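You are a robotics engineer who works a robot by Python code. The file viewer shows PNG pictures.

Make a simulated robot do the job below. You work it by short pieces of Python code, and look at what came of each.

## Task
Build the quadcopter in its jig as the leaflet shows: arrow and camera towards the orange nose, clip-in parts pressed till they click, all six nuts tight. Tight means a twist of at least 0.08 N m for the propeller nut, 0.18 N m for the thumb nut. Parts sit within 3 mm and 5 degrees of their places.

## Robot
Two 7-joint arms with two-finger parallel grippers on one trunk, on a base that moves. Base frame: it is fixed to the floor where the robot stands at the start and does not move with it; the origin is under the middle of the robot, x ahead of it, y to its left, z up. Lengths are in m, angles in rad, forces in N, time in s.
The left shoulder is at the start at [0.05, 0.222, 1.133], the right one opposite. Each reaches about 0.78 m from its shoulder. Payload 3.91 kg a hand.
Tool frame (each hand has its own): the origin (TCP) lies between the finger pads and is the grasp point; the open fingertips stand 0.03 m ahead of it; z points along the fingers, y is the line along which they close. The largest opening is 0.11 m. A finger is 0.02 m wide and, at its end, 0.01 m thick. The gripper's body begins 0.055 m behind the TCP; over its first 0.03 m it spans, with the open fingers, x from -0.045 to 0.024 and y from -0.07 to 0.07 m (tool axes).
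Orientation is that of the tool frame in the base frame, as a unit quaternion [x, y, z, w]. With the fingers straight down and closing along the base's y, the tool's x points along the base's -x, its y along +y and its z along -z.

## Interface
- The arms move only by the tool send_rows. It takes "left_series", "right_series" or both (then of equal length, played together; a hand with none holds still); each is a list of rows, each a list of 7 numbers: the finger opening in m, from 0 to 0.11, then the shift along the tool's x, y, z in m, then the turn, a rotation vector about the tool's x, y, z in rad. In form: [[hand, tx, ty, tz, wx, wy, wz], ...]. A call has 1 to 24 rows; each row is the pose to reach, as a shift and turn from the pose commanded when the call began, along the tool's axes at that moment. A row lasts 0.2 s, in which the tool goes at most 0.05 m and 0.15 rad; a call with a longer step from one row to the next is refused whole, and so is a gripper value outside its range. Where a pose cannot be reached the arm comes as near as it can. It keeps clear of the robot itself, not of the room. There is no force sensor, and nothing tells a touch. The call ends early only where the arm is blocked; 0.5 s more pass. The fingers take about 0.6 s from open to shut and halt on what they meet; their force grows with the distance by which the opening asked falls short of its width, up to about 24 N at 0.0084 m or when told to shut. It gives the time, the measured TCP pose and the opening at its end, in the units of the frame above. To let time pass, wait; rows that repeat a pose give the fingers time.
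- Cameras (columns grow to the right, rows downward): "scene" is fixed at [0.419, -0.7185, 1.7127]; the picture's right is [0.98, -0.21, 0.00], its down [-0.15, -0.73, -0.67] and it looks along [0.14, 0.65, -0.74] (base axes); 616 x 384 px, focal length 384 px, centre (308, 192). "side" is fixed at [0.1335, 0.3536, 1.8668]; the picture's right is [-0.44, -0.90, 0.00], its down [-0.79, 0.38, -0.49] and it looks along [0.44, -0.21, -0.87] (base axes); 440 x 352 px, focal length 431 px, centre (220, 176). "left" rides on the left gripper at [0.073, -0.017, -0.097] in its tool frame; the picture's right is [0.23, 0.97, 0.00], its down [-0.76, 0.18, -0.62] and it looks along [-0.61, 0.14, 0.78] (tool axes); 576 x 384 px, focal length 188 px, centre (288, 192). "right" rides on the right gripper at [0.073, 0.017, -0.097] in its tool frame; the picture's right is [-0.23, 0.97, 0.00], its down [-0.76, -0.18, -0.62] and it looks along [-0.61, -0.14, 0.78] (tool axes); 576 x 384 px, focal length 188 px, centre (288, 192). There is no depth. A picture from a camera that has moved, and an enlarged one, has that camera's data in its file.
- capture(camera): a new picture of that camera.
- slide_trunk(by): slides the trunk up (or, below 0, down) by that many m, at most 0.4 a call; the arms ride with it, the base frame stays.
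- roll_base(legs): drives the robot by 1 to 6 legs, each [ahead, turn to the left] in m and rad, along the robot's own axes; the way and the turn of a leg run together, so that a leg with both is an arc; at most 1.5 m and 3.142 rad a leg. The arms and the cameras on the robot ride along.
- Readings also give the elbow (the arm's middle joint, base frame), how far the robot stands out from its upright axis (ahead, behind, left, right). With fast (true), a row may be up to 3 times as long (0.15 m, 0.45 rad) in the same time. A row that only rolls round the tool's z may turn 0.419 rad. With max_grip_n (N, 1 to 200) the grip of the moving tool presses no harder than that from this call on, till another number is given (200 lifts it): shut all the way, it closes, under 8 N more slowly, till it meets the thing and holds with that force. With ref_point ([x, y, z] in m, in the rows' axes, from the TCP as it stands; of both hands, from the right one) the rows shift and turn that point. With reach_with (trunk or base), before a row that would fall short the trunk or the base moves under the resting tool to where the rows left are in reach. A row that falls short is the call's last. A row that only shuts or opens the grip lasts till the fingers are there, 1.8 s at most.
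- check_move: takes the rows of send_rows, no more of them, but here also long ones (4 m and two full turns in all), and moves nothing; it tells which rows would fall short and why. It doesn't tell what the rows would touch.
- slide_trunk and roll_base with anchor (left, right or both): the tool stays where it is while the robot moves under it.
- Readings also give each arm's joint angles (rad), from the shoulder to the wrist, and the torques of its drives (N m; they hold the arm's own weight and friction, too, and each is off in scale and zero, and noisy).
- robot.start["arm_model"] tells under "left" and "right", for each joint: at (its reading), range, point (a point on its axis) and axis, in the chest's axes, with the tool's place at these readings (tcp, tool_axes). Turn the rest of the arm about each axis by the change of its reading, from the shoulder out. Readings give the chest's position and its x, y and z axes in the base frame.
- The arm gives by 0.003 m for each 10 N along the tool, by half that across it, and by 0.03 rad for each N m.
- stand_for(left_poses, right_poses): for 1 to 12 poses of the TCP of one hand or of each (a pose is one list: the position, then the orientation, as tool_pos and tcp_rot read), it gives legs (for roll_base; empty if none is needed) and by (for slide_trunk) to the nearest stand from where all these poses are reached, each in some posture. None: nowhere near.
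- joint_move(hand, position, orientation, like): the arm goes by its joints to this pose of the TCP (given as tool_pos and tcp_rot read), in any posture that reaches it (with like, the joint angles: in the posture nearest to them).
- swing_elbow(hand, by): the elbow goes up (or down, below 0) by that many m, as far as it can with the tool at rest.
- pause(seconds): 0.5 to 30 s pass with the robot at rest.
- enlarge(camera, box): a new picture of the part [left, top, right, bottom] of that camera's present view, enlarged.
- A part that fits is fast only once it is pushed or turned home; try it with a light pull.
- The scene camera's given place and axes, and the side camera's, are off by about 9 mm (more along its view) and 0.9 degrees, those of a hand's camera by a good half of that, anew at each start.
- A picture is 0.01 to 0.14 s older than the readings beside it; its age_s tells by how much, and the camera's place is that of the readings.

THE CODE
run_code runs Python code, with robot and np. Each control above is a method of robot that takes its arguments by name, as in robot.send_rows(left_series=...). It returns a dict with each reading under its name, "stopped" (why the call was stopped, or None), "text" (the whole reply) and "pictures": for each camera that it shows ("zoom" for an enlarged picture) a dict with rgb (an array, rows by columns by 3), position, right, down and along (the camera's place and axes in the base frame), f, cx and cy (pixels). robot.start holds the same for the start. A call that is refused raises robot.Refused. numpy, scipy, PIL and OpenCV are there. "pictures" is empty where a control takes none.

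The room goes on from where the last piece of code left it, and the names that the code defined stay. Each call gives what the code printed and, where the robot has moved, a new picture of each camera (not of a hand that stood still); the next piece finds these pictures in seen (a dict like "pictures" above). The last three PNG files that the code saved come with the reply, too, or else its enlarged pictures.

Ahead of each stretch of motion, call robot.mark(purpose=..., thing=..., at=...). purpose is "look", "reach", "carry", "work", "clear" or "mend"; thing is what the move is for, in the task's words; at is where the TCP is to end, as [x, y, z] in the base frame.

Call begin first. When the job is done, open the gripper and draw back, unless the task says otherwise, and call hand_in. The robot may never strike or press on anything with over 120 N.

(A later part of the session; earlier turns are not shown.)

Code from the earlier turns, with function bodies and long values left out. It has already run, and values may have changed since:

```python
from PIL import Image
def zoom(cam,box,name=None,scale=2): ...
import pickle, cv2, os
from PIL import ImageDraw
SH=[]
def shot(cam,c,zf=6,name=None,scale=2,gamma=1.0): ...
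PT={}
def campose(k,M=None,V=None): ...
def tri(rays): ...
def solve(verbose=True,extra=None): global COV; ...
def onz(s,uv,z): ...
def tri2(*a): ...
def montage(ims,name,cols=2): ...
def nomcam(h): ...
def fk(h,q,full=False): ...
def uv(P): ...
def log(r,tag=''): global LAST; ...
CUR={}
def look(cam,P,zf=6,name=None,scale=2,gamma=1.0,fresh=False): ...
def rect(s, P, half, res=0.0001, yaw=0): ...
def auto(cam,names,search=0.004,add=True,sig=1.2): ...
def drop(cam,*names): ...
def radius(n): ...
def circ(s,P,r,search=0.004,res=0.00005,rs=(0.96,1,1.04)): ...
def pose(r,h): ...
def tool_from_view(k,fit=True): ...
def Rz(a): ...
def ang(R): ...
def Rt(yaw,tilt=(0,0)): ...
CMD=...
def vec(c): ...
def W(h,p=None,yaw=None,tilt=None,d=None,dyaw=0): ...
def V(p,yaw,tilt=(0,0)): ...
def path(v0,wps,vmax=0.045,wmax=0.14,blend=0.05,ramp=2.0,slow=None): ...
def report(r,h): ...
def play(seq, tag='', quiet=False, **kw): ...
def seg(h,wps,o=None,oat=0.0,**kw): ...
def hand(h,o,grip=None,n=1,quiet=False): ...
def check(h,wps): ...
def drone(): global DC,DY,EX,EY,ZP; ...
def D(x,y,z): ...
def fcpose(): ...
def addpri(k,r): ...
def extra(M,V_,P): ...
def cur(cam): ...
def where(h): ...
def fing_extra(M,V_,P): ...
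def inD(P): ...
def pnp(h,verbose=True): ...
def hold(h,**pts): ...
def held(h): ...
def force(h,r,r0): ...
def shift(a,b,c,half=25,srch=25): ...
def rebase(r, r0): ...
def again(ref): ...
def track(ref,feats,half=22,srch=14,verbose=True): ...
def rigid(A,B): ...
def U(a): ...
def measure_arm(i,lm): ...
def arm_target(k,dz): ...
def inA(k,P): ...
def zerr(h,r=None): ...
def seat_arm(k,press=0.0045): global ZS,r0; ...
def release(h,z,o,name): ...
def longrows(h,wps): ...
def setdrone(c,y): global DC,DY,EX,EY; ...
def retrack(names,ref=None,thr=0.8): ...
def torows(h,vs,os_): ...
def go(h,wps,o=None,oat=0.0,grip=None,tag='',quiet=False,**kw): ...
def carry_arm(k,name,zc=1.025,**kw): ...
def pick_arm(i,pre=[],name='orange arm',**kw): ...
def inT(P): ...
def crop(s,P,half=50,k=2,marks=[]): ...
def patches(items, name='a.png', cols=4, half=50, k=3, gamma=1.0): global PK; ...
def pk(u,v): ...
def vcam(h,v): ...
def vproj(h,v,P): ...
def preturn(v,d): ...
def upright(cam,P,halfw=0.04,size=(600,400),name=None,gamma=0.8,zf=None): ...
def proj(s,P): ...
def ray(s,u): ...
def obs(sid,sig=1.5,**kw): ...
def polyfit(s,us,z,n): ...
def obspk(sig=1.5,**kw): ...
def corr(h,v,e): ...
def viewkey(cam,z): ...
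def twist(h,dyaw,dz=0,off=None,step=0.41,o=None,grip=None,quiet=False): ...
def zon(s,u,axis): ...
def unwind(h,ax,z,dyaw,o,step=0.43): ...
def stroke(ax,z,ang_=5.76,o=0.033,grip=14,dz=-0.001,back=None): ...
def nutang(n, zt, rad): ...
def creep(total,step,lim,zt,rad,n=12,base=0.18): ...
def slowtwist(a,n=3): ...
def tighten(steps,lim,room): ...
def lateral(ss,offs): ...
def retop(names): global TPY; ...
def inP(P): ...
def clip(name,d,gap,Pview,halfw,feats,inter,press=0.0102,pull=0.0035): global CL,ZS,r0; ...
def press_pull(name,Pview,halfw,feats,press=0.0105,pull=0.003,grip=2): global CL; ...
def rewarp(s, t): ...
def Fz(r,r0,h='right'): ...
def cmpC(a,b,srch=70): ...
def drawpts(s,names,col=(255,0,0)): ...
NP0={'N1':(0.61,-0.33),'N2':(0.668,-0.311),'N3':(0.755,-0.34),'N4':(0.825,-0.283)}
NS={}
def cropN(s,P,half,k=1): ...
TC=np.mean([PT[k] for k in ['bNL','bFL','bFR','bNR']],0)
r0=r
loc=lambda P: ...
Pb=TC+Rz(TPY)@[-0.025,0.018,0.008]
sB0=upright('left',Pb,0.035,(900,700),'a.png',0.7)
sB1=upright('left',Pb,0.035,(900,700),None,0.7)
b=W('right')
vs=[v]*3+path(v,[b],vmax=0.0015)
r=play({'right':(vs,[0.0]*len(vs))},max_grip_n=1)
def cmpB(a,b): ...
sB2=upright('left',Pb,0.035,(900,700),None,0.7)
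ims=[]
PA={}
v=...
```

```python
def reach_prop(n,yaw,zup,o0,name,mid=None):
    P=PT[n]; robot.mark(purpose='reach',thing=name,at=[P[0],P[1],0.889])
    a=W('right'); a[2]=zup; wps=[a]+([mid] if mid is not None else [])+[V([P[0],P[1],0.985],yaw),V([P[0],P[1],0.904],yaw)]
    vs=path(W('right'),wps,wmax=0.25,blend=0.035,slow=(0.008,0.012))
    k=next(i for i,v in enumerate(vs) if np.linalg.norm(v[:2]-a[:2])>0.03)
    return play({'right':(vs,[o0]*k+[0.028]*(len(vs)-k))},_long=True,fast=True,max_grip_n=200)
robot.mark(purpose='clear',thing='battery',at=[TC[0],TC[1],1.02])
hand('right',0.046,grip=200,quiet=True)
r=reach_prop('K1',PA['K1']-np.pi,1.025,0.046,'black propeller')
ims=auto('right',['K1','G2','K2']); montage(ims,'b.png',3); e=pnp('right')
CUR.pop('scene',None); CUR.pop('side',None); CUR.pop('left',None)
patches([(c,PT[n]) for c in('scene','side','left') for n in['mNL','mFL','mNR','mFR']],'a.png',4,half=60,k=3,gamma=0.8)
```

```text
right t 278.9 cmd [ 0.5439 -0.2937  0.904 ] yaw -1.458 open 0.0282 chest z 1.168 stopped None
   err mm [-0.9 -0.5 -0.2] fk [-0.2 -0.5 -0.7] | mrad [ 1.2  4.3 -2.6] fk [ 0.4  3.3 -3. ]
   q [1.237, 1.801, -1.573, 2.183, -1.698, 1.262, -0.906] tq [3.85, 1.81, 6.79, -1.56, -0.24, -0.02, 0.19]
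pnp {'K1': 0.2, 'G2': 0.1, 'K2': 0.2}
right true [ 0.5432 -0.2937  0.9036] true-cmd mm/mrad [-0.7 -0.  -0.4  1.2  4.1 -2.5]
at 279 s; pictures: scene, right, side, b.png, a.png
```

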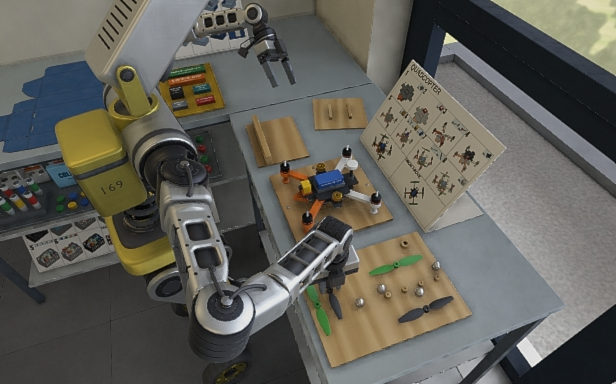

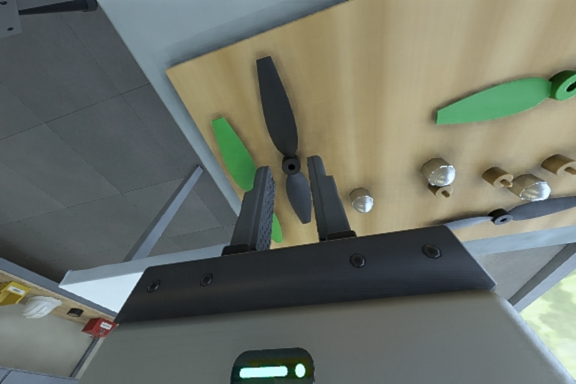

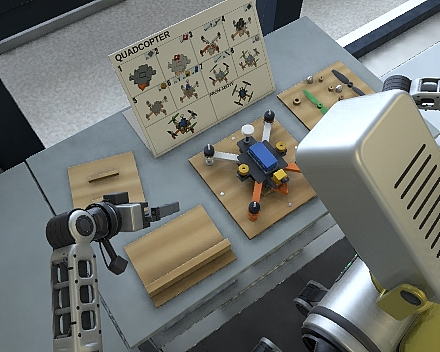

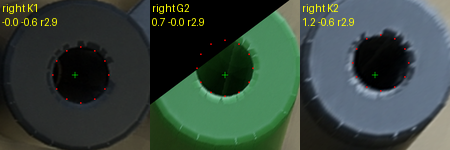

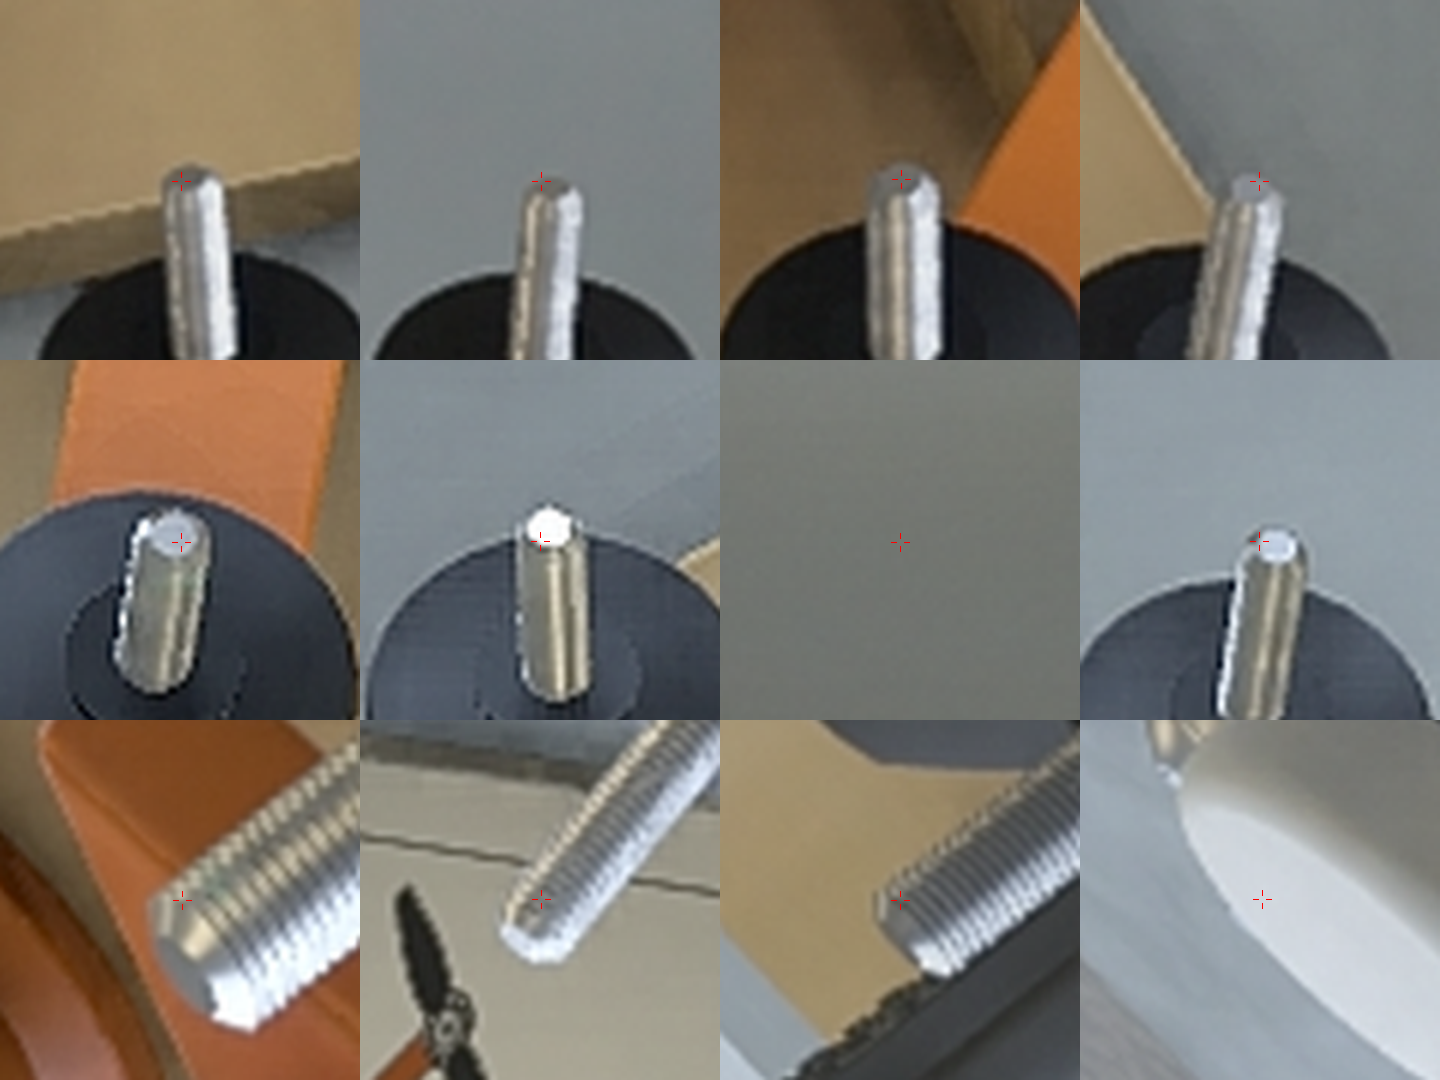

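```python
tp={'mNL':[(191,179),(175,534)],'mFL':[(555,187),(549,527)],'mFR':[(1256,188),(1277,546)]}
old={k:PT[k].copy() for k in ['mNL','mFL','mNR','mFR']}
for n,(a,b) in tp.items():
    P,e_=tri2(pk(*a),pk(*b)); print(n,P,e_,np.round(1000*(P-old[n]),1)); 
    i,u=pk(*a); j,v=pk(*b); print('   at z .9475',np.round(1000*(onz(SH[i],u,0.9475)-old[n]),1),np.round(1000*(onz(SH[j],v,0.9475)-old[n]),1)); PT[n]=P
i,u=pk(903,180); PT['mNR']=onz(SH[i],u,0.9475); print(PT['mNR'],np.round(1000*(PT['mNR']-old['mNR']),1))
def grab_prop(n,e,name):
    P=PT[n]; b=W('right'); b[:3]=[P[0]-e[0],P[1]-e[1],0.8895-e[2]]
    go('right',[b],vmax=0.012,slow=(0.003,0.005),quiet=True); r=hand('right',0.0,grip=16)
    cur('right'); p,R=tool_from_view(CUR['right']['view']); return r
r=grab_prop('K1',e,'black propeller')
ims=auto('right',['K1','G2','K2']); montage(ims,'b.png',3)
s=look('right',PT['K1'],3,'a.png',1.5,0.7)
```

```text
mNL [0.4961 0.0856 0.9476] [0.1 0.1] [0.7 0.1 0. ]
   at z .9475 [ 0.8  0.3 -0.1] [ 0.8  0.1 -0.1]
mFL [0.6907 0.1147 0.9475] [0.2 0.3] [ 0.8 -1.   0.2]
   at z .9475 [ 0.9 -1.   0.1] [ 0.8 -1.1  0.1]
mFR [ 0.7206 -0.0803  0.9475] [1.1 1.1] [-0.8 -0.9  0.2]
   at z .9475 [-0.6 -0.7  0.2] [-1.1 -0.8  0.2]
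[ 0.5251 -0.1101  0.9475] [ 0.1 -0.  -0. ]
right t 280.8 cmd [ 0.5446 -0.2936  0.8899] yaw -1.458 open 0.0155 chest z 1.168 stopped None
   err mm [-0.2  0.8  1.5] fk [0.3 0.1 0.6] | mrad [ 1.2  4.3 -2.6] fk [ 0.   3.4 -1.9]
   q [1.215, 1.78, -1.597, 2.166, -1.723, 1.223, -0.897] tq [4.01, 1.83, 7.03, -1.65, -0.08, 0.03, 0.1]
shot 591 right a.png
at 281 s; pictures: scene, right, side, b.png, a.png
```

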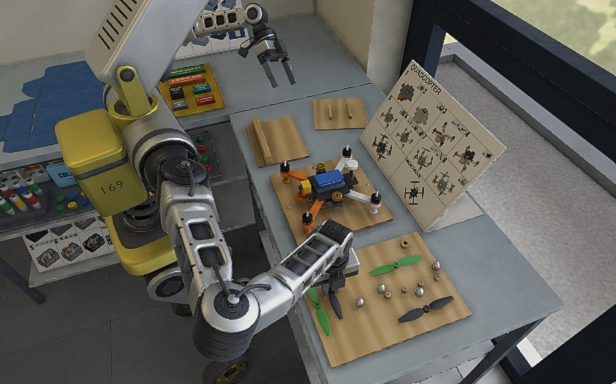

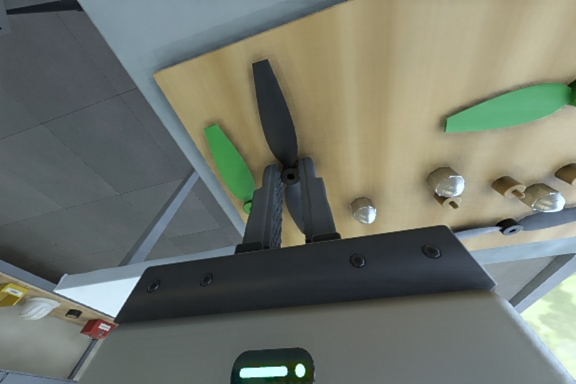

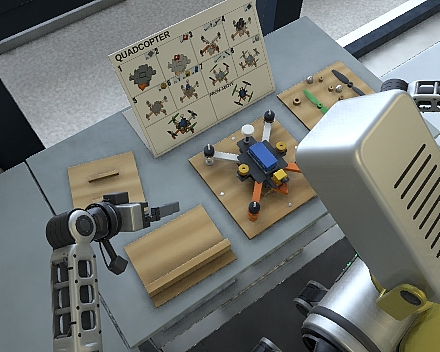

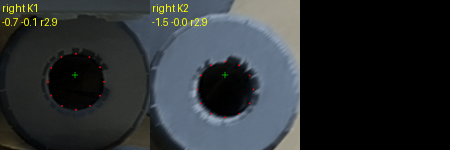

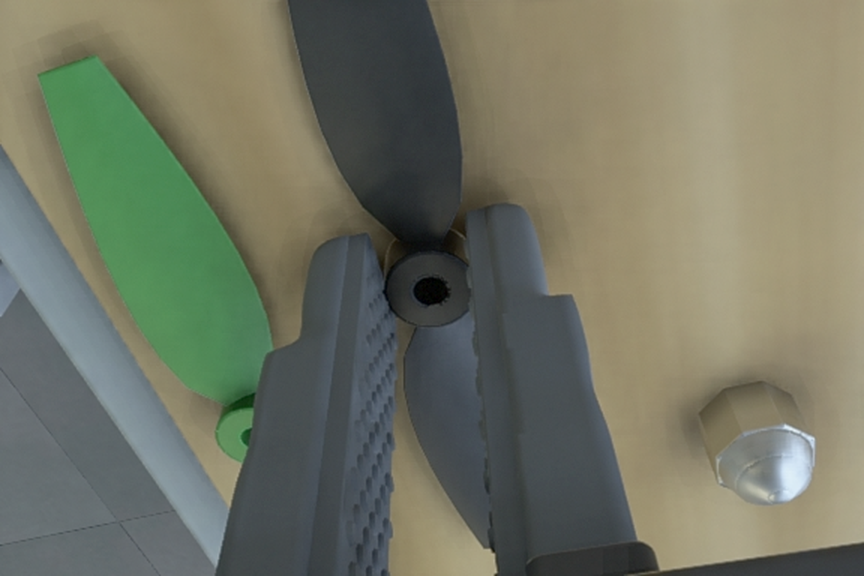

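```python
def inhand(n):
    k=CUR['right']['view']; s=look('right',PT[n]); Q,rr,im=circ(s,PT[n],0.0029,0.004); s['im']=s['raw']=None
    p,R=tool_from_view(k); return R.T@(Q-p)
e=pnp('right'); HB=inhand('K1'); print('hub top in tool',HB)
def carry_prop(m,yaw,name,zc=1.012,mid=None,err=(0.0005,0.0003,0.001)):
    P=PT[m]; t=np.array([P[0],P[1],P[2]+0.003+0.0087])-Rt(yaw)@HB-np.array(err)
    robot.mark(purpose='carry',thing=name,at=[t[0],t[1],t[2]-0.023])
    a=W('right'); a[2]=zc-0.03; c=V([t[0],t[1],zc],yaw)
    return go('right',[a]+([mid] if mid is not None else [])+[c,V(t,yaw)],wmax=0.25,blend=0.035,slow=(0.006,0.008))
YK=TPY+np.pi/4-np.pi
r=carry_prop('mNL',YK,'black propeller',1.018,V([0.53,-0.16,1.018],-1.75)); r0=r
ims=auto('right',['scN','scL','scR','scF']); montage(ims,'c.png',4)
CUR.pop('left',None); CUR.pop('side',None); CUR.pop('scene',None)
Pm=PT['mNL']+[0,0,0.003]
ss=[upright(c,Pm,0.02,(500,500),None,0.7) for c in('left','side','scene','right')]; montage([s['im'] for s in ss],'a.png',2); print([s['id'] for s in ss])
```

```text
pnp {'K1': 0.2, 'K2': 0.3}
right true [ 0.544  -0.2926  0.8912] true-cmd mm/mrad [-0.6  1.   1.3 -0.2  5.1 -0.7]
hub top in tool [-0.001  -0.0001  0.0248]
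right t 284.1 cmd [0.4963 0.0861 0.9831] yaw -2.201 open 0.0155 chest z 1.1684 stopped None
   err mm [1.3 0.3 1.2] fk [1.5 0.7 1.1] | mrad [ 1.8 -3.6 -8.8] fk [ 1.7 -1.  -8.3]
   q [1.445, 0.473, -1.417, 1.998, -1.635, 1.703, 0.953] tq [11.81, -0.52, 7.23, -1.35, -0.24, -0.04, 0.16]
[599, 602, 605, 607]
at 284 s; pictures: scene, right, side, c.png, a.png
```

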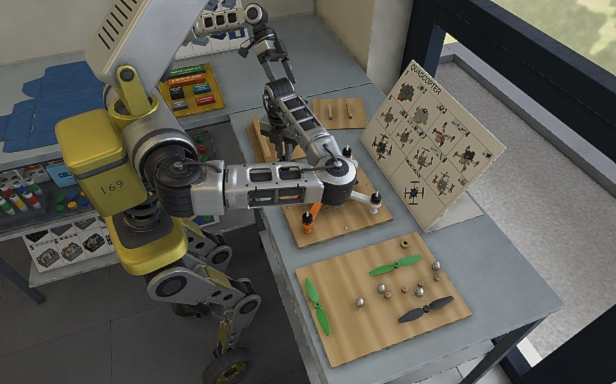

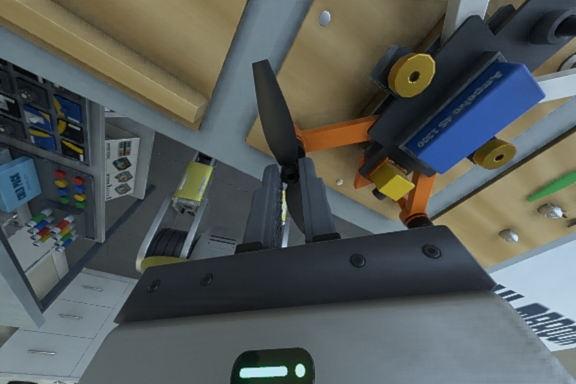

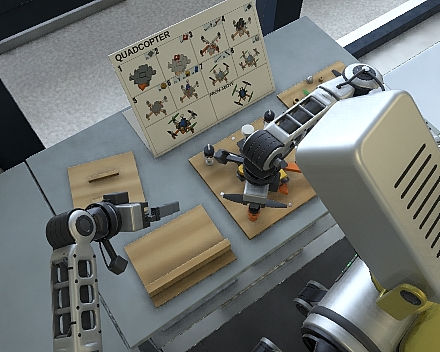

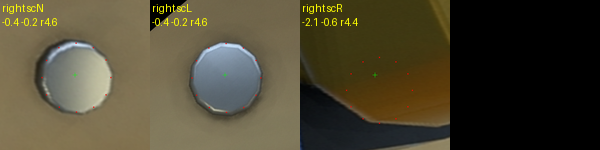

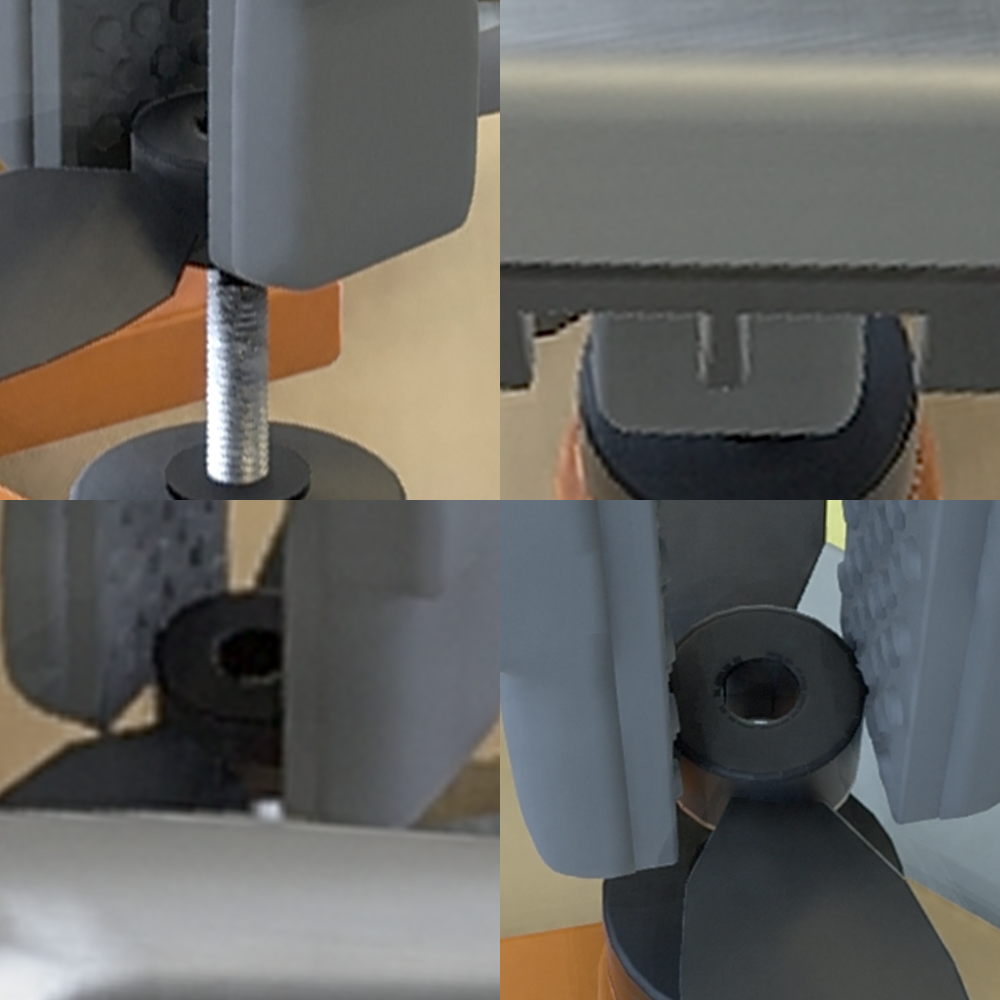

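```python
drop('right','scR'); e=pnp('right')
def hubnow():
    p,R=tool_from_view(CUR['right']['view']); P=p+R@HB
    s=look('right',P); Q,rr,im=circ(s,P,0.0029,0.003); s['im']=s['raw']=None
    return Q,P,im
Q,P,im=hubnow(); print('hub',Q,'pred',P,'offset mm',np.round(1000*(Q-PT['mNL']),2)); im.save('a.png')
lateral([ss[0],ss[2],ss[3]],[-0.5,0.15,1.1])
```

```text
pnp {'scN': 0.3, 'scL': 0.3}
right true [0.4965 0.0871 0.9842] true-cmd mm/mrad [ 0.3  1.1  1.1  2.  -2.4 -5.6]
hub [0.4959 0.0864 0.9595] pred [0.4959 0.0864 0.9595] offset mm [-0.17  0.84 11.82]
offset mm [0.2595 1.7019] res [-0.0467 -0.0588 -0.0186]
at 284 s; pictures: a.png
```

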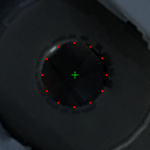

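```python
print('boss z',zon(ss[0],(238,473),PT['mNL']),'motor top',zon(ss[0],(238,497),PT['mNL']))
def thread_prop(off,dz1=0.0075,dz2=0.0205):
    z0=CMD['right']['p'][2]; a=W('right',d=[-off[0],-off[1],-0.0012]); b=a.copy(); b[2]=z0-dz1
    r=go('right',[a,b],vmax=0.003,blend=0.0008); F=force('right',r,r0)
    if zerr('right')>0.003 or F[2]<-4: print('caught'); return r
    b[2]=z0-dz2; r=go('right',[b],vmax=0.007,slow=(0.002,0.003)); force('right',r,r0); return r
r=thread_prop((0.00025,0.0010),dz2=0.0200)
CUR.pop('left',None); sP=upright('left',PT['mNL']+[0,0,-0.012],0.025,(800,800),'a.png',0.7)
```

```text
boss z 0.9303829613284567 motor top 0.9281476419761937
right t 285.3 cmd [0.496  0.0851 0.9756] yaw -2.201 open 0.0155 chest z 1.1684 stopped None
   err mm [1.5 0.7 2. ] fk [2.2 0.5 1.6] | mrad [ 1.8 -3.6 -7. ] fk [ 0.5 -1.1 -7. ]
   q [1.433, 0.478, -1.428, 2.0, -1.651, 1.693, 0.948] tq [11.66, -0.58, 7.41, -1.22, -0.31, -0.04, 0.17]
   push by hand N [0.2 0.1 0.1] dtq [-0.15 -0.06  0.18  0.13 -0.07  0.    0.01]
right t 286.6 cmd [0.496  0.0851 0.9631] yaw -2.201 open 0.0155 chest z 1.1684 stopped None
   err mm [ 1.3  1.6 -0.1] fk [1.7 0.4 0.3] | mrad [ 1.8 -3.6 -7. ] fk [ 0.4 -0.5 -5.9]
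   q [1.408, 0.48, -1.449, 2.0, -1.684, 1.672, 0.944] tq [11.56, -0.66, 7.46, -1.17, -0.26, -0.04, 0.16]
   push by hand N [-0.1  0.1  0.2] dtq [-0.25 -0.14  0.23  0.18 -0.02  0.    0.  ]
shot 611 left a.png
at 287 s; pictures: scene, right, side, a.png
```

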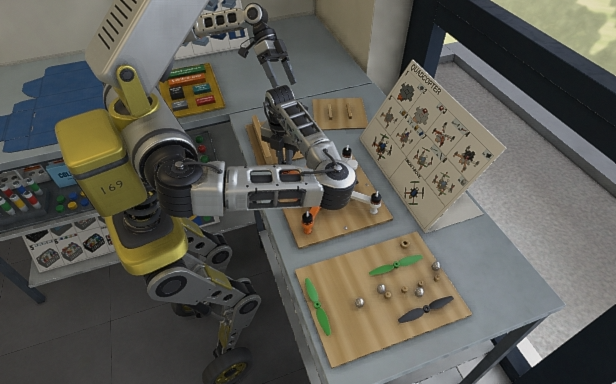

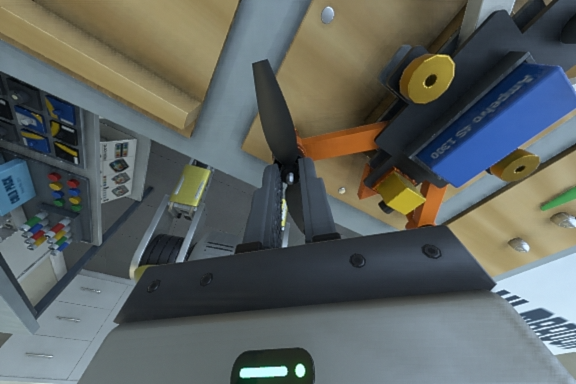

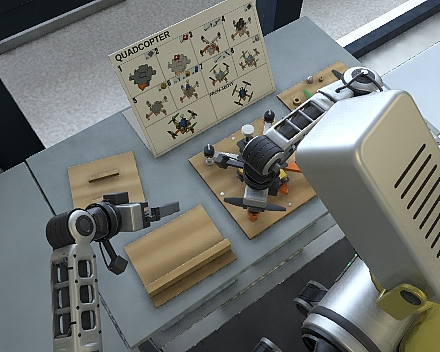

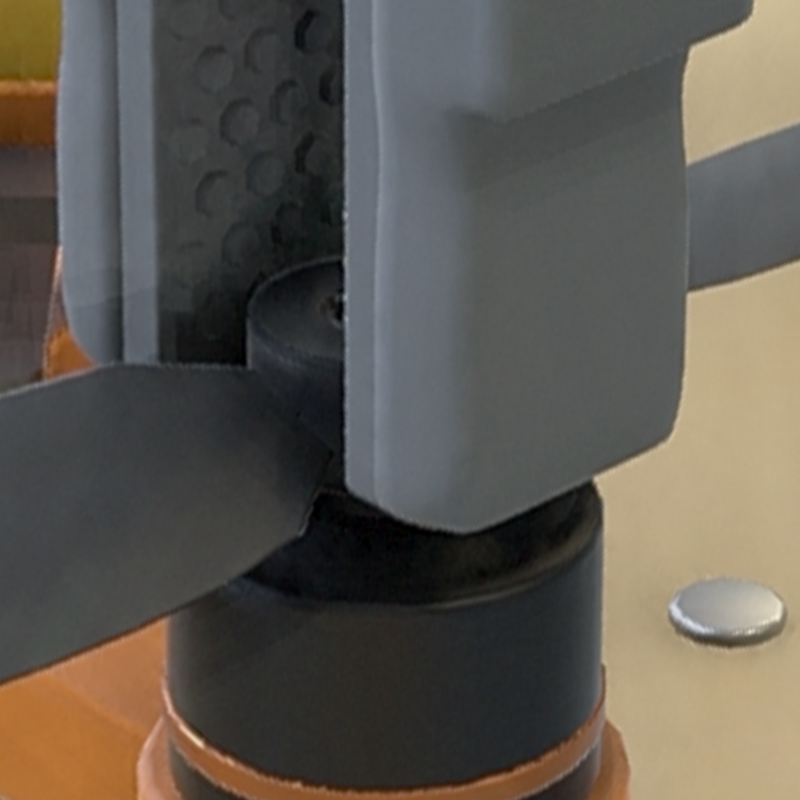

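```python
b=W('right',d=[0,0,-0.0045]); r=go('right',[b],vmax=0.003); force('right',r,r0)
CUR.pop('left',None); sQ=upright('left',PT['mNL']+[0,0,-0.012],0.025,(800,800),None,0.7)
for nm,c in dict(hub=(290,280),blade=(120,370),ring=(190,730),ring2=(590,700)).items(): print(nm,shift(sP,sQ,c,20,45))
za=r['right_tool_pos'][2]; release('right',za-0.002,0.028,'black propeller')
CUR.pop('left',None); sR=upright('left',PT['mNL']+[0,0,-0.012],0.025,(800,800),None,0.7)
for nm,c in dict(hub=(290,280),blade=(120,370),ring=(190,730),ring2=(590,700)).items(): print(nm,shift(sP,sR,c,20,45))
montage([sQ['im'],sR['im']],'a.png',2)
```

```text
right t 287.4 cmd [0.496  0.0851 0.9586] yaw -2.201 open 0.0155 chest z 1.1685 stopped None
   err mm [-0.1  1.3  2.8] fk [1.4 0.4 2.6] | mrad [ 2.7 -5.4 -8.8] fk [ 0.7 -1.5 -6.1]
   q [1.403, 0.48, -1.452, 2.0, -1.691, 1.669, 0.944] tq [9.97, -1.16, 6.09, -2.02, -0.35, -0.14, 0.09]
   push by hand N [ 0.3  0.9 -5.4] dtq [-1.84 -0.64 -1.14 -0.67 -0.11 -0.1  -0.07]
hub [ 3.11 33.09  0.89]
blade [ 2.39 33.56  0.98]
ring [-0.86 -0.11  0.95]
ring2 [0.16 1.66 0.99]
hub [ 0.88 31.9   0.61]
blade [ 16.87 -24.26   0.67]
ring [-2.1  -1.84  0.95]
ring2 [-0.63  0.23  0.99]
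at 288 s; pictures: scene, right, side, a.png
```

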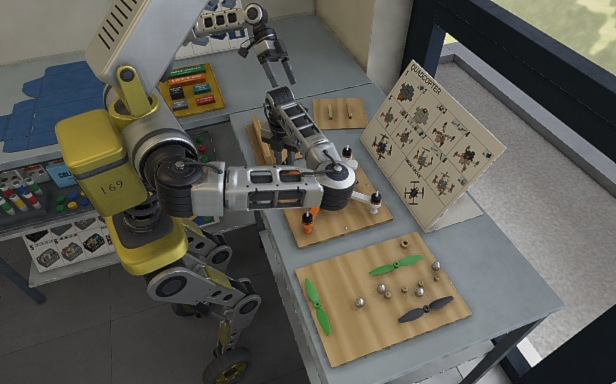

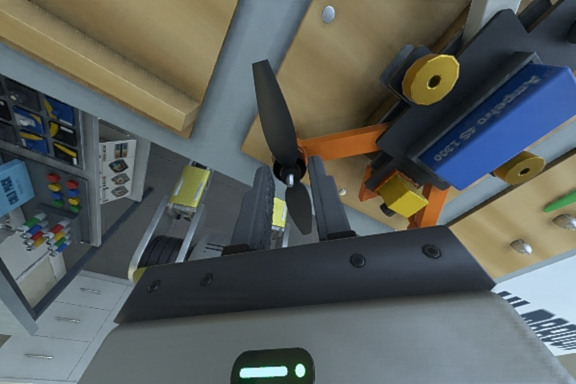

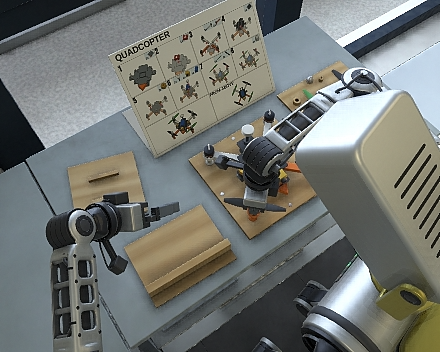

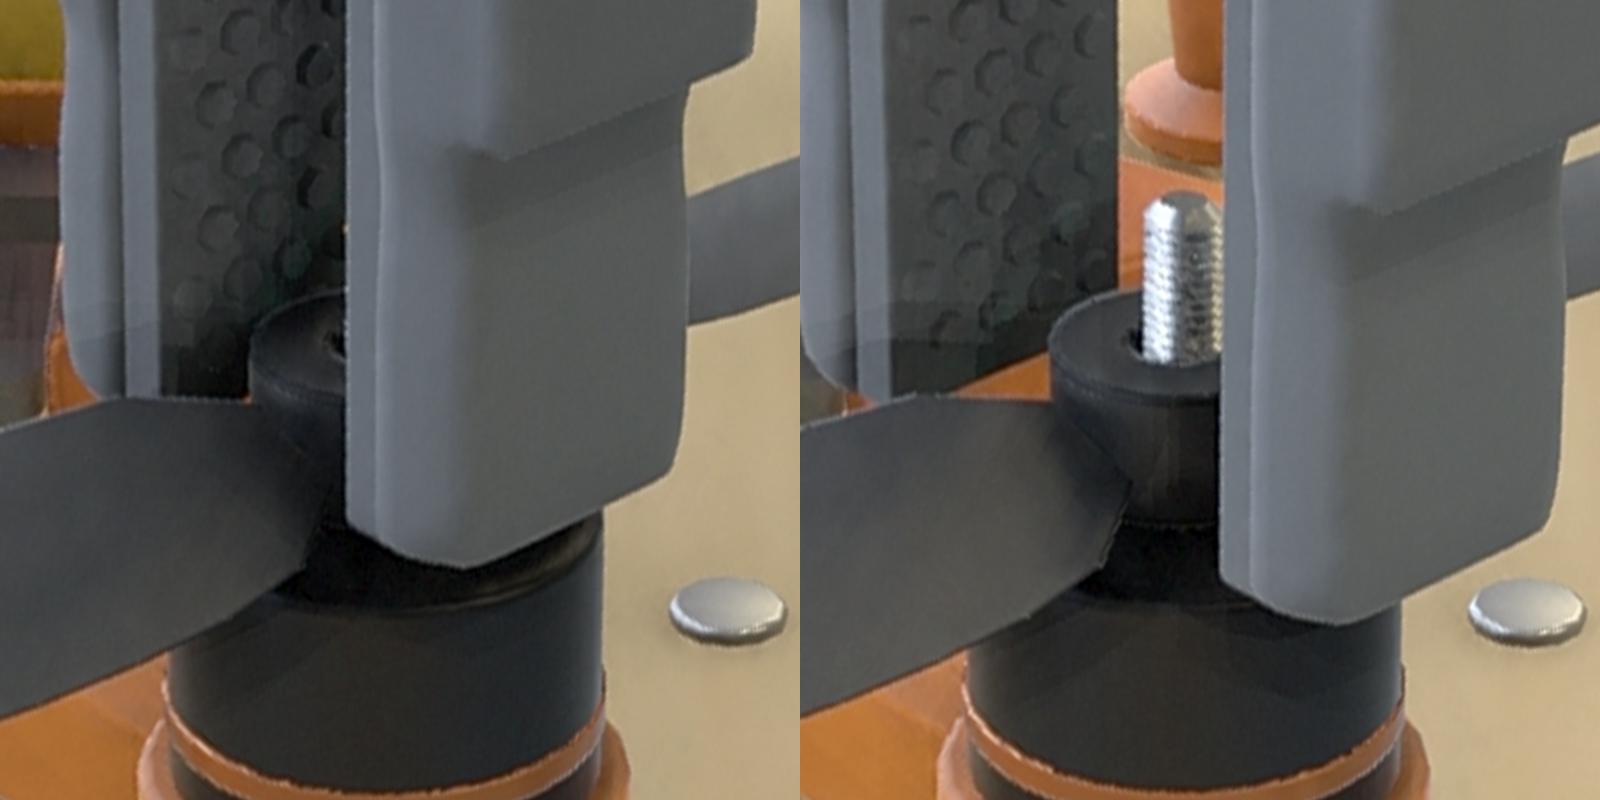

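```python
sL=upright('left',PT['mFL']+[0,0,-0.012],0.025,(800,800),None,0.6)
sS=upright('scene',PT['mNR']+[0,0,-0.012],0.025,(800,800),None,0.6)
montage([sL['im'],sS['im']],'a.png',2)
print('tip',zon(sR,(382,203),PT['mNL']),'hubtop',zon(sR,(382,345),PT['mNL']))
```

```text
tip 0.9492512641099249 hubtop 0.9394701960033971
at 288 s; pictures: a.png
```

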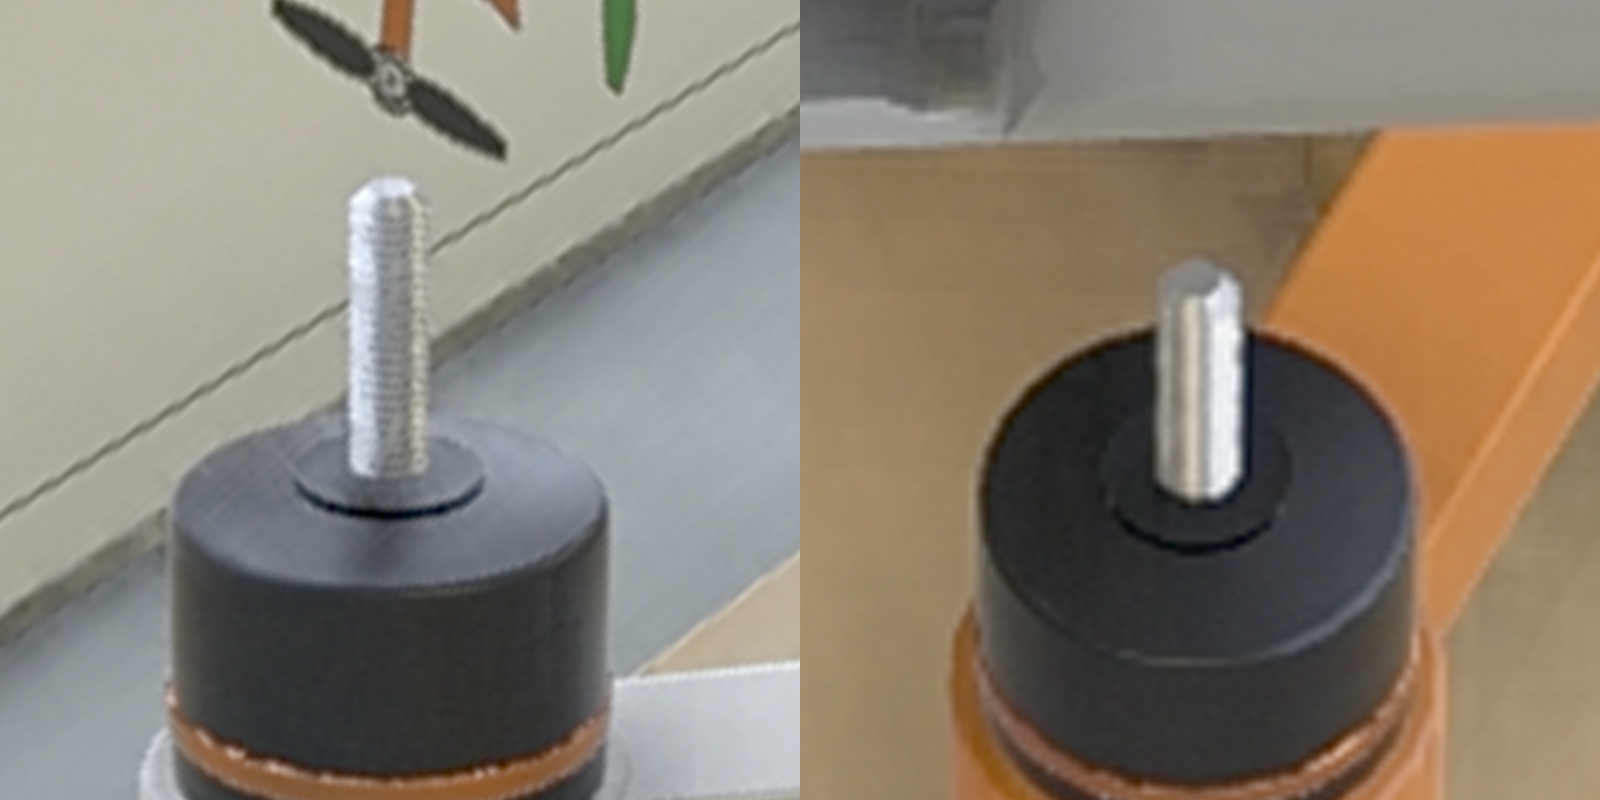

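```python
r=reach_prop('G2',PA['G2']-np.pi,1.02,0.028,'green propeller',V([0.66,-0.14,1.02],-2.75))
ims=auto('right',['G1','G2','K2']); montage(ims,'b.png',3); e=pnp('right')
CUR.pop('scene',None); CUR.pop('side',None); CUR.pop('left',None)
patches([(c,PT[n]) for c in('scene','side') for n in['mNL','mFL','mNR','mFR']],'a.png',4,half=60,k=3,gamma=0.8)
cs=cur('scene'); cd=cur('side')
s1=shot('scene',(308,192),1,None,1); s2=shot('side',(220,176),1,None,1)
print('leaflet top corners',tri2((s1['id'],(413,60)),(s2['id'],(108,55))))
```

```text
right t 291.4 cmd [ 0.7243 -0.2573  0.904 ] yaw -2.989 open 0.0282 chest z 1.166 stopped None
   err mm [ 0.1 -0.3  2.3] fk [-1.9 -0.9  2.3] | mrad [-2.  -0.1 -8.2] fk [-2.7 -1.2 -6.1]
   q [1.276, 1.241, -1.412, 1.447, -1.653, 1.44, 0.431] tq [9.93, 1.76, 7.77, -1.31, -0.28, -0.03, 0.2]
pnp {'G1': 1.2, 'G2': 0.6, 'K2': 0.4}
right true [ 0.7235 -0.2577  0.9061] true-cmd mm/mrad [-0.7 -0.4  2.1 -2.2 -1.8 -5.4]
leaflet top corners (array([0.9221, 0.2631, 1.1123]), array([0.1, 0.1]))
at 291 s; pictures: scene, right, side, b.png, a.png
```

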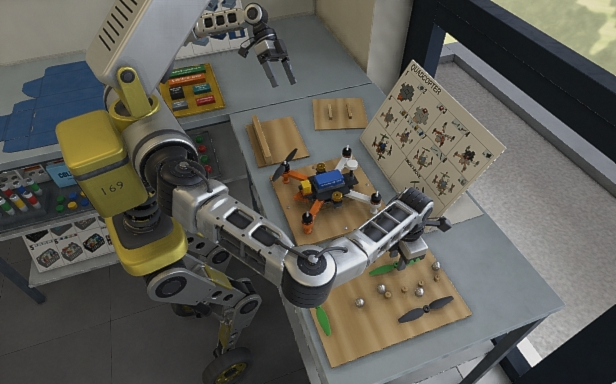

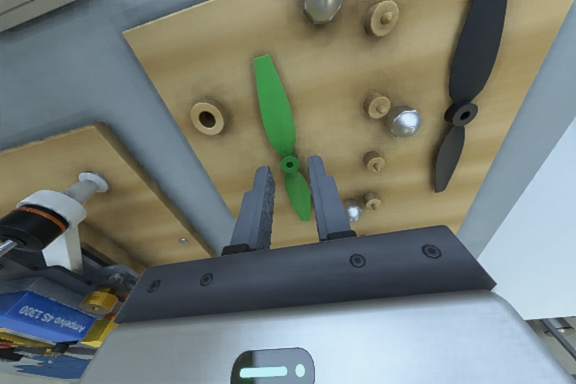

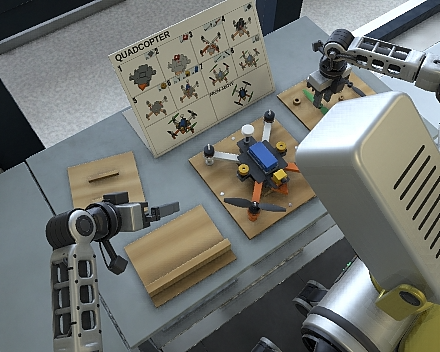

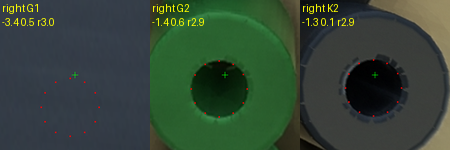

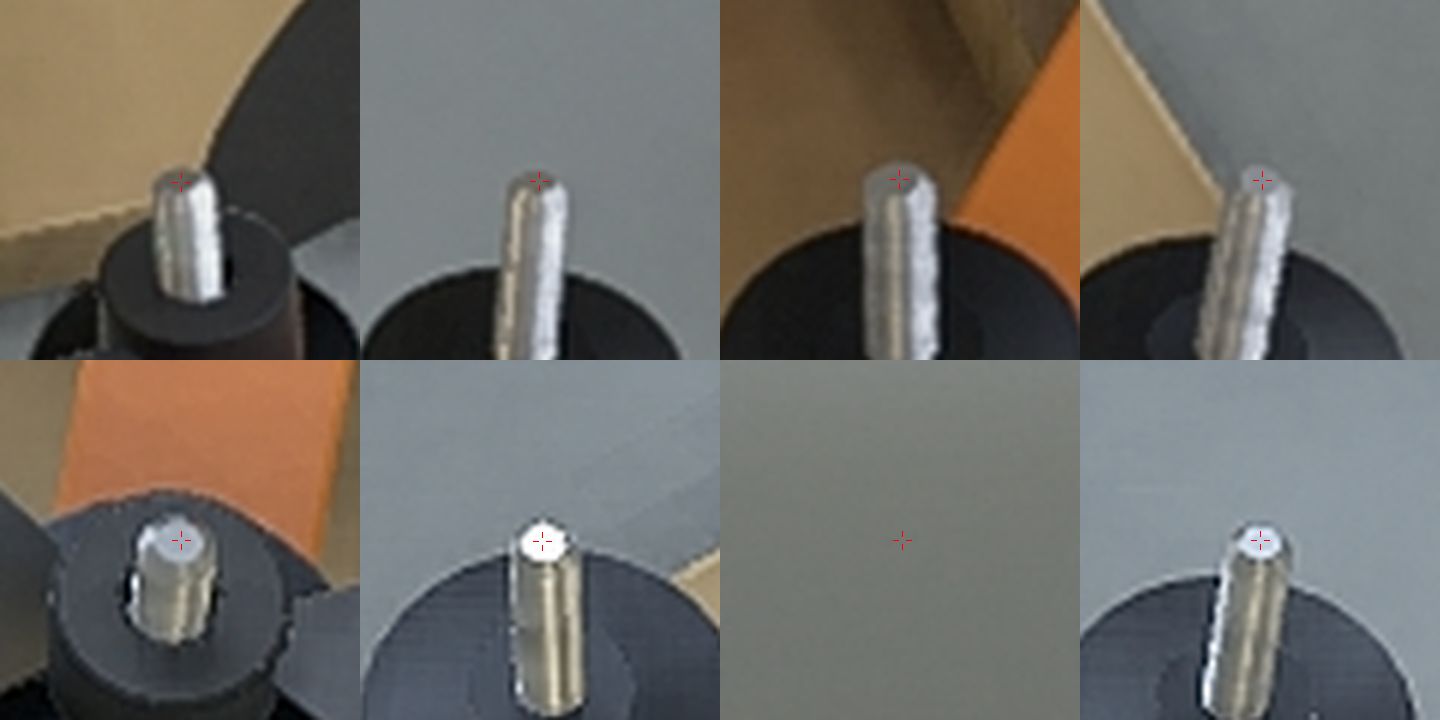

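```python
drop('right','G1'); e=pnp('right'); e[2]=0.0012
r=grab_prop('G2',e,'green propeller')
ims=auto('right',['G2','K2']); e=pnp('right'); HB=inhand('G2'); print('hub top in tool',HB)
s=look('right',[*NP0['N4'],0.870],4,None,2,0.8); NS['N4','right']=s; s['im'].save('b.png'); print(s['id'])
assert 0.014<r['right_opening']<0.018
YG=TPY-np.pi/4-np.pi
r=carry_prop('mFL',YG,'green propeller',1.03,V([0.715,-0.13,1.03],-3.3),err=(0.0,0.0005,0.001)); r0=r
ims+=auto('right',['scN','scL','scR','scF']); montage(ims,'c.png',6)
CUR.pop('left',None); CUR.pop('side',None); CUR.pop('scene',None)
Pm=PT['mFL']+[0,0,0.003]
ss=[upright(c,Pm,0.02,(500,500),None,0.7) for c in('left','side','scene','right')]; montage([s['im'] for s in ss],'a.png',2); print([s['id'] for s in ss])
```

```text
pnp {'G2': 0.2, 'K2': 0.2}
right true [ 0.7237 -0.2576  0.9062] true-cmd mm/mrad [-0.5 -0.3  2.2 -1.7 -0.3 -6.5]
right t 293.3 cmd [ 0.7248 -0.257   0.8883] yaw -2.989 open 0.0154 chest z 1.166 stopped None
   err mm [-1.3 -1.4  1.5] fk [-1.7 -2.4  1.4] | mrad [-2.  -0.1 -8.2] fk [-4.4 -0.7 -8.3]
   q [1.244, 1.229, -1.421, 1.426, -1.66, 1.4, 0.426] tq [10.27, 2.12, 7.67, -1.57, -0.18, 0.01, 0.18]
pnp {'G2': 0.3, 'K2': 0.1}
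right true [ 0.7249 -0.2573  0.8901] true-cmd mm/mrad [ 0.1 -0.3  1.8 -2.  -0.3 -6.9]
hub top in tool [-0.0006 -0.0001  0.0236]
645
right t 296.8 cmd [0.6912 0.1138 0.9818] yaw -3.772 open 0.0154 chest z 1.1663 stopped None
   err mm [ 0.9 -1.   0.3] fk [ 0.2 -0.8 -0.2] | mrad [-3.8  1.2 -2.5] fk [-3.   3.4 -4. ]
   q [1.478, 0.312, -1.379, 1.131, -1.719, 1.684, 1.81] tq [15.12, -0.54, 6.97, -1.02, -0.22, -0.01, 0.12]
[652, 655, 658, 660]
at 297 s; pictures: scene, right, side, b.png, c.png, a.png
```

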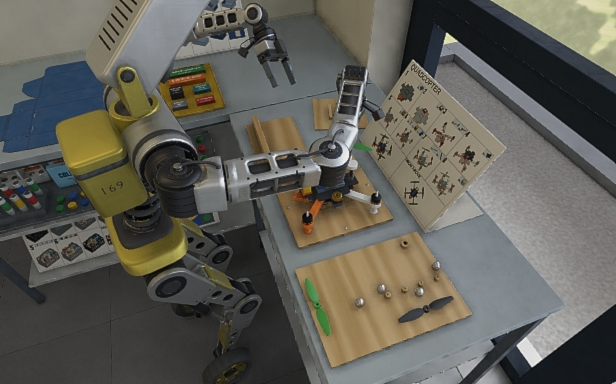

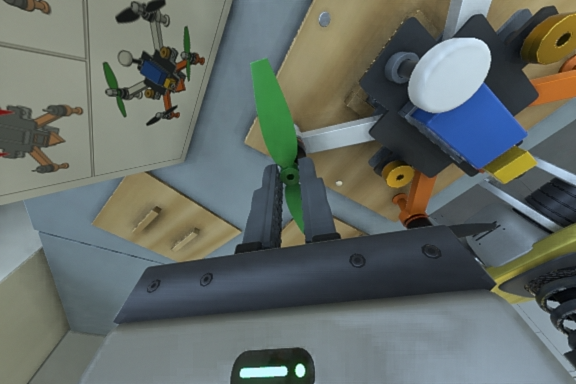

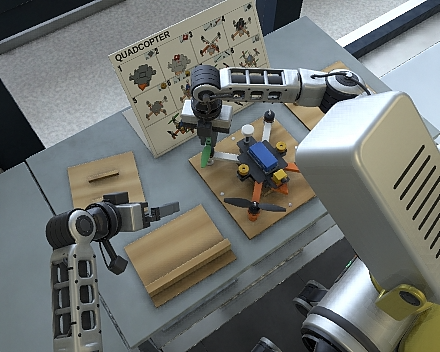

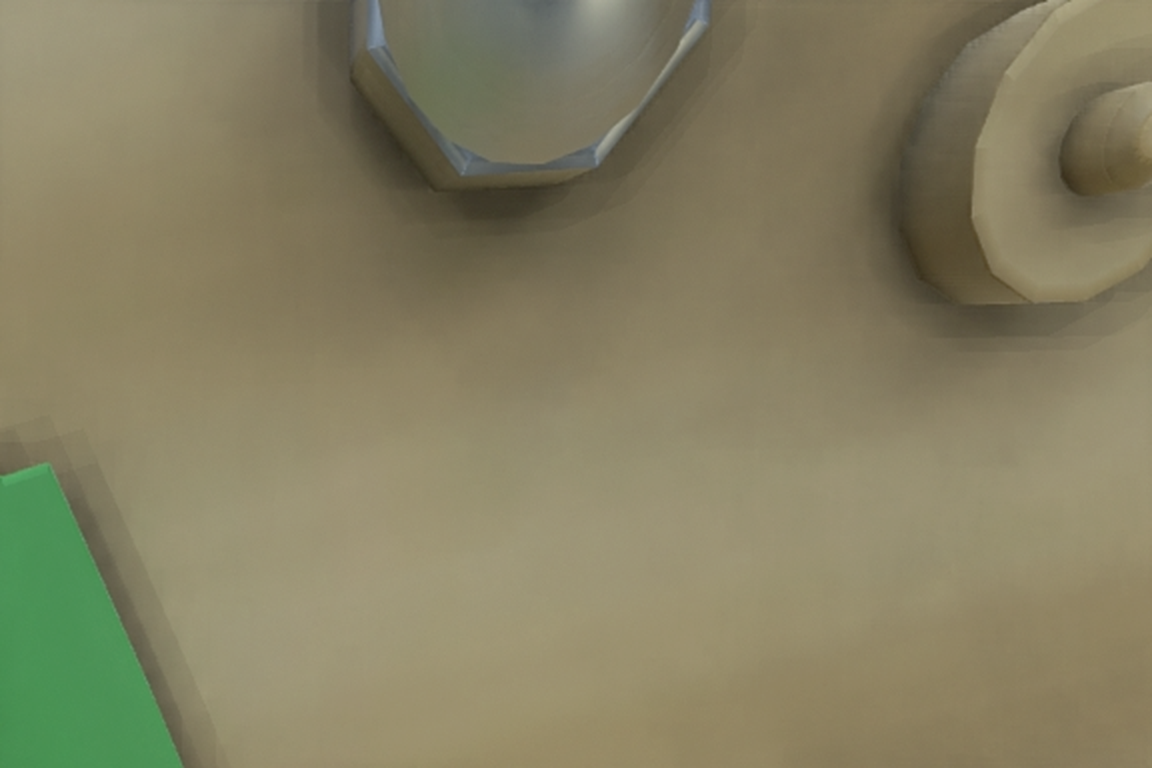

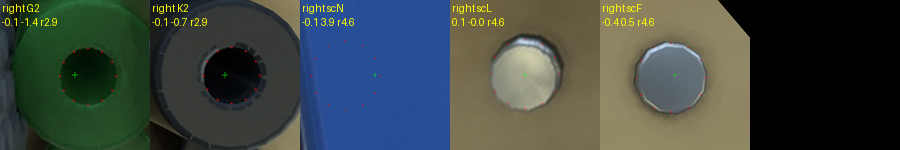

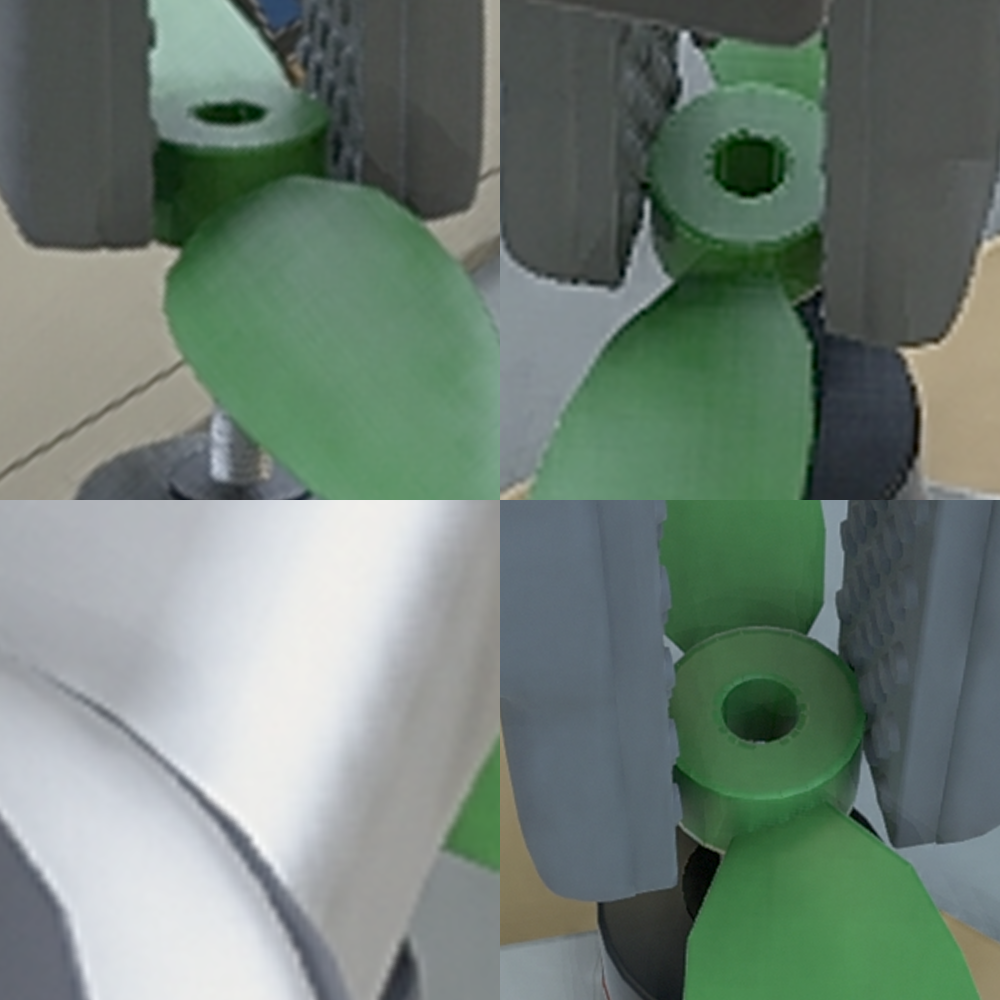

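```python
drop('right','scN'); e=pnp('right')
Q,P,im=hubnow(); print('hub',Q,'pred',P,'offset mm',np.round(1000*(Q-PT['mFL']),2)); im.save('a.png')
T,e_=tri2((ss[1]['id'],(249,166)),(ss[3]['id'],(260,209))); print('tri side/right',T,e_,np.round(1000*(T-PT['mFL']),2))
T,e_=tri2((ss[1]['id'],(249,166)),(ss[0]['id'],(228+8,112+22))); print('tri side/left',T,e_,np.round(1000*(T-PT['mFL']),2))
lateral([ss[0],ss[1]],[-1.1,-0.05])
print(proj(sL,PT['mFL']),proj(ss[0],PT['mFL']+[0,0,-0.019]))
```

```text
pnp {'scL': 0.3, 'scF': 0.1}
right true [0.693  0.1138 0.9823] true-cmd mm/mrad [ 1.8  0.   0.4 -1.4  1.8 -2.6]
hub [0.6925 0.1142 0.9587] pred [0.6925 0.1142 0.9587] offset mm [ 1.74 -0.52 11.15]
tri side/right [0.6927 0.1139 0.9593] [0.2 0.2] [ 1.99 -0.78 11.78]
tri side/left [0.6926 0.1141 0.9597] [1.4 1.4] [ 1.84 -0.64 12.18]
offset mm [ 2.2259 -0.8825] res [0. 0.]
[[399.5    221.6207]] [[249.5    499.8633]]
at 297 s; pictures: a.png
```

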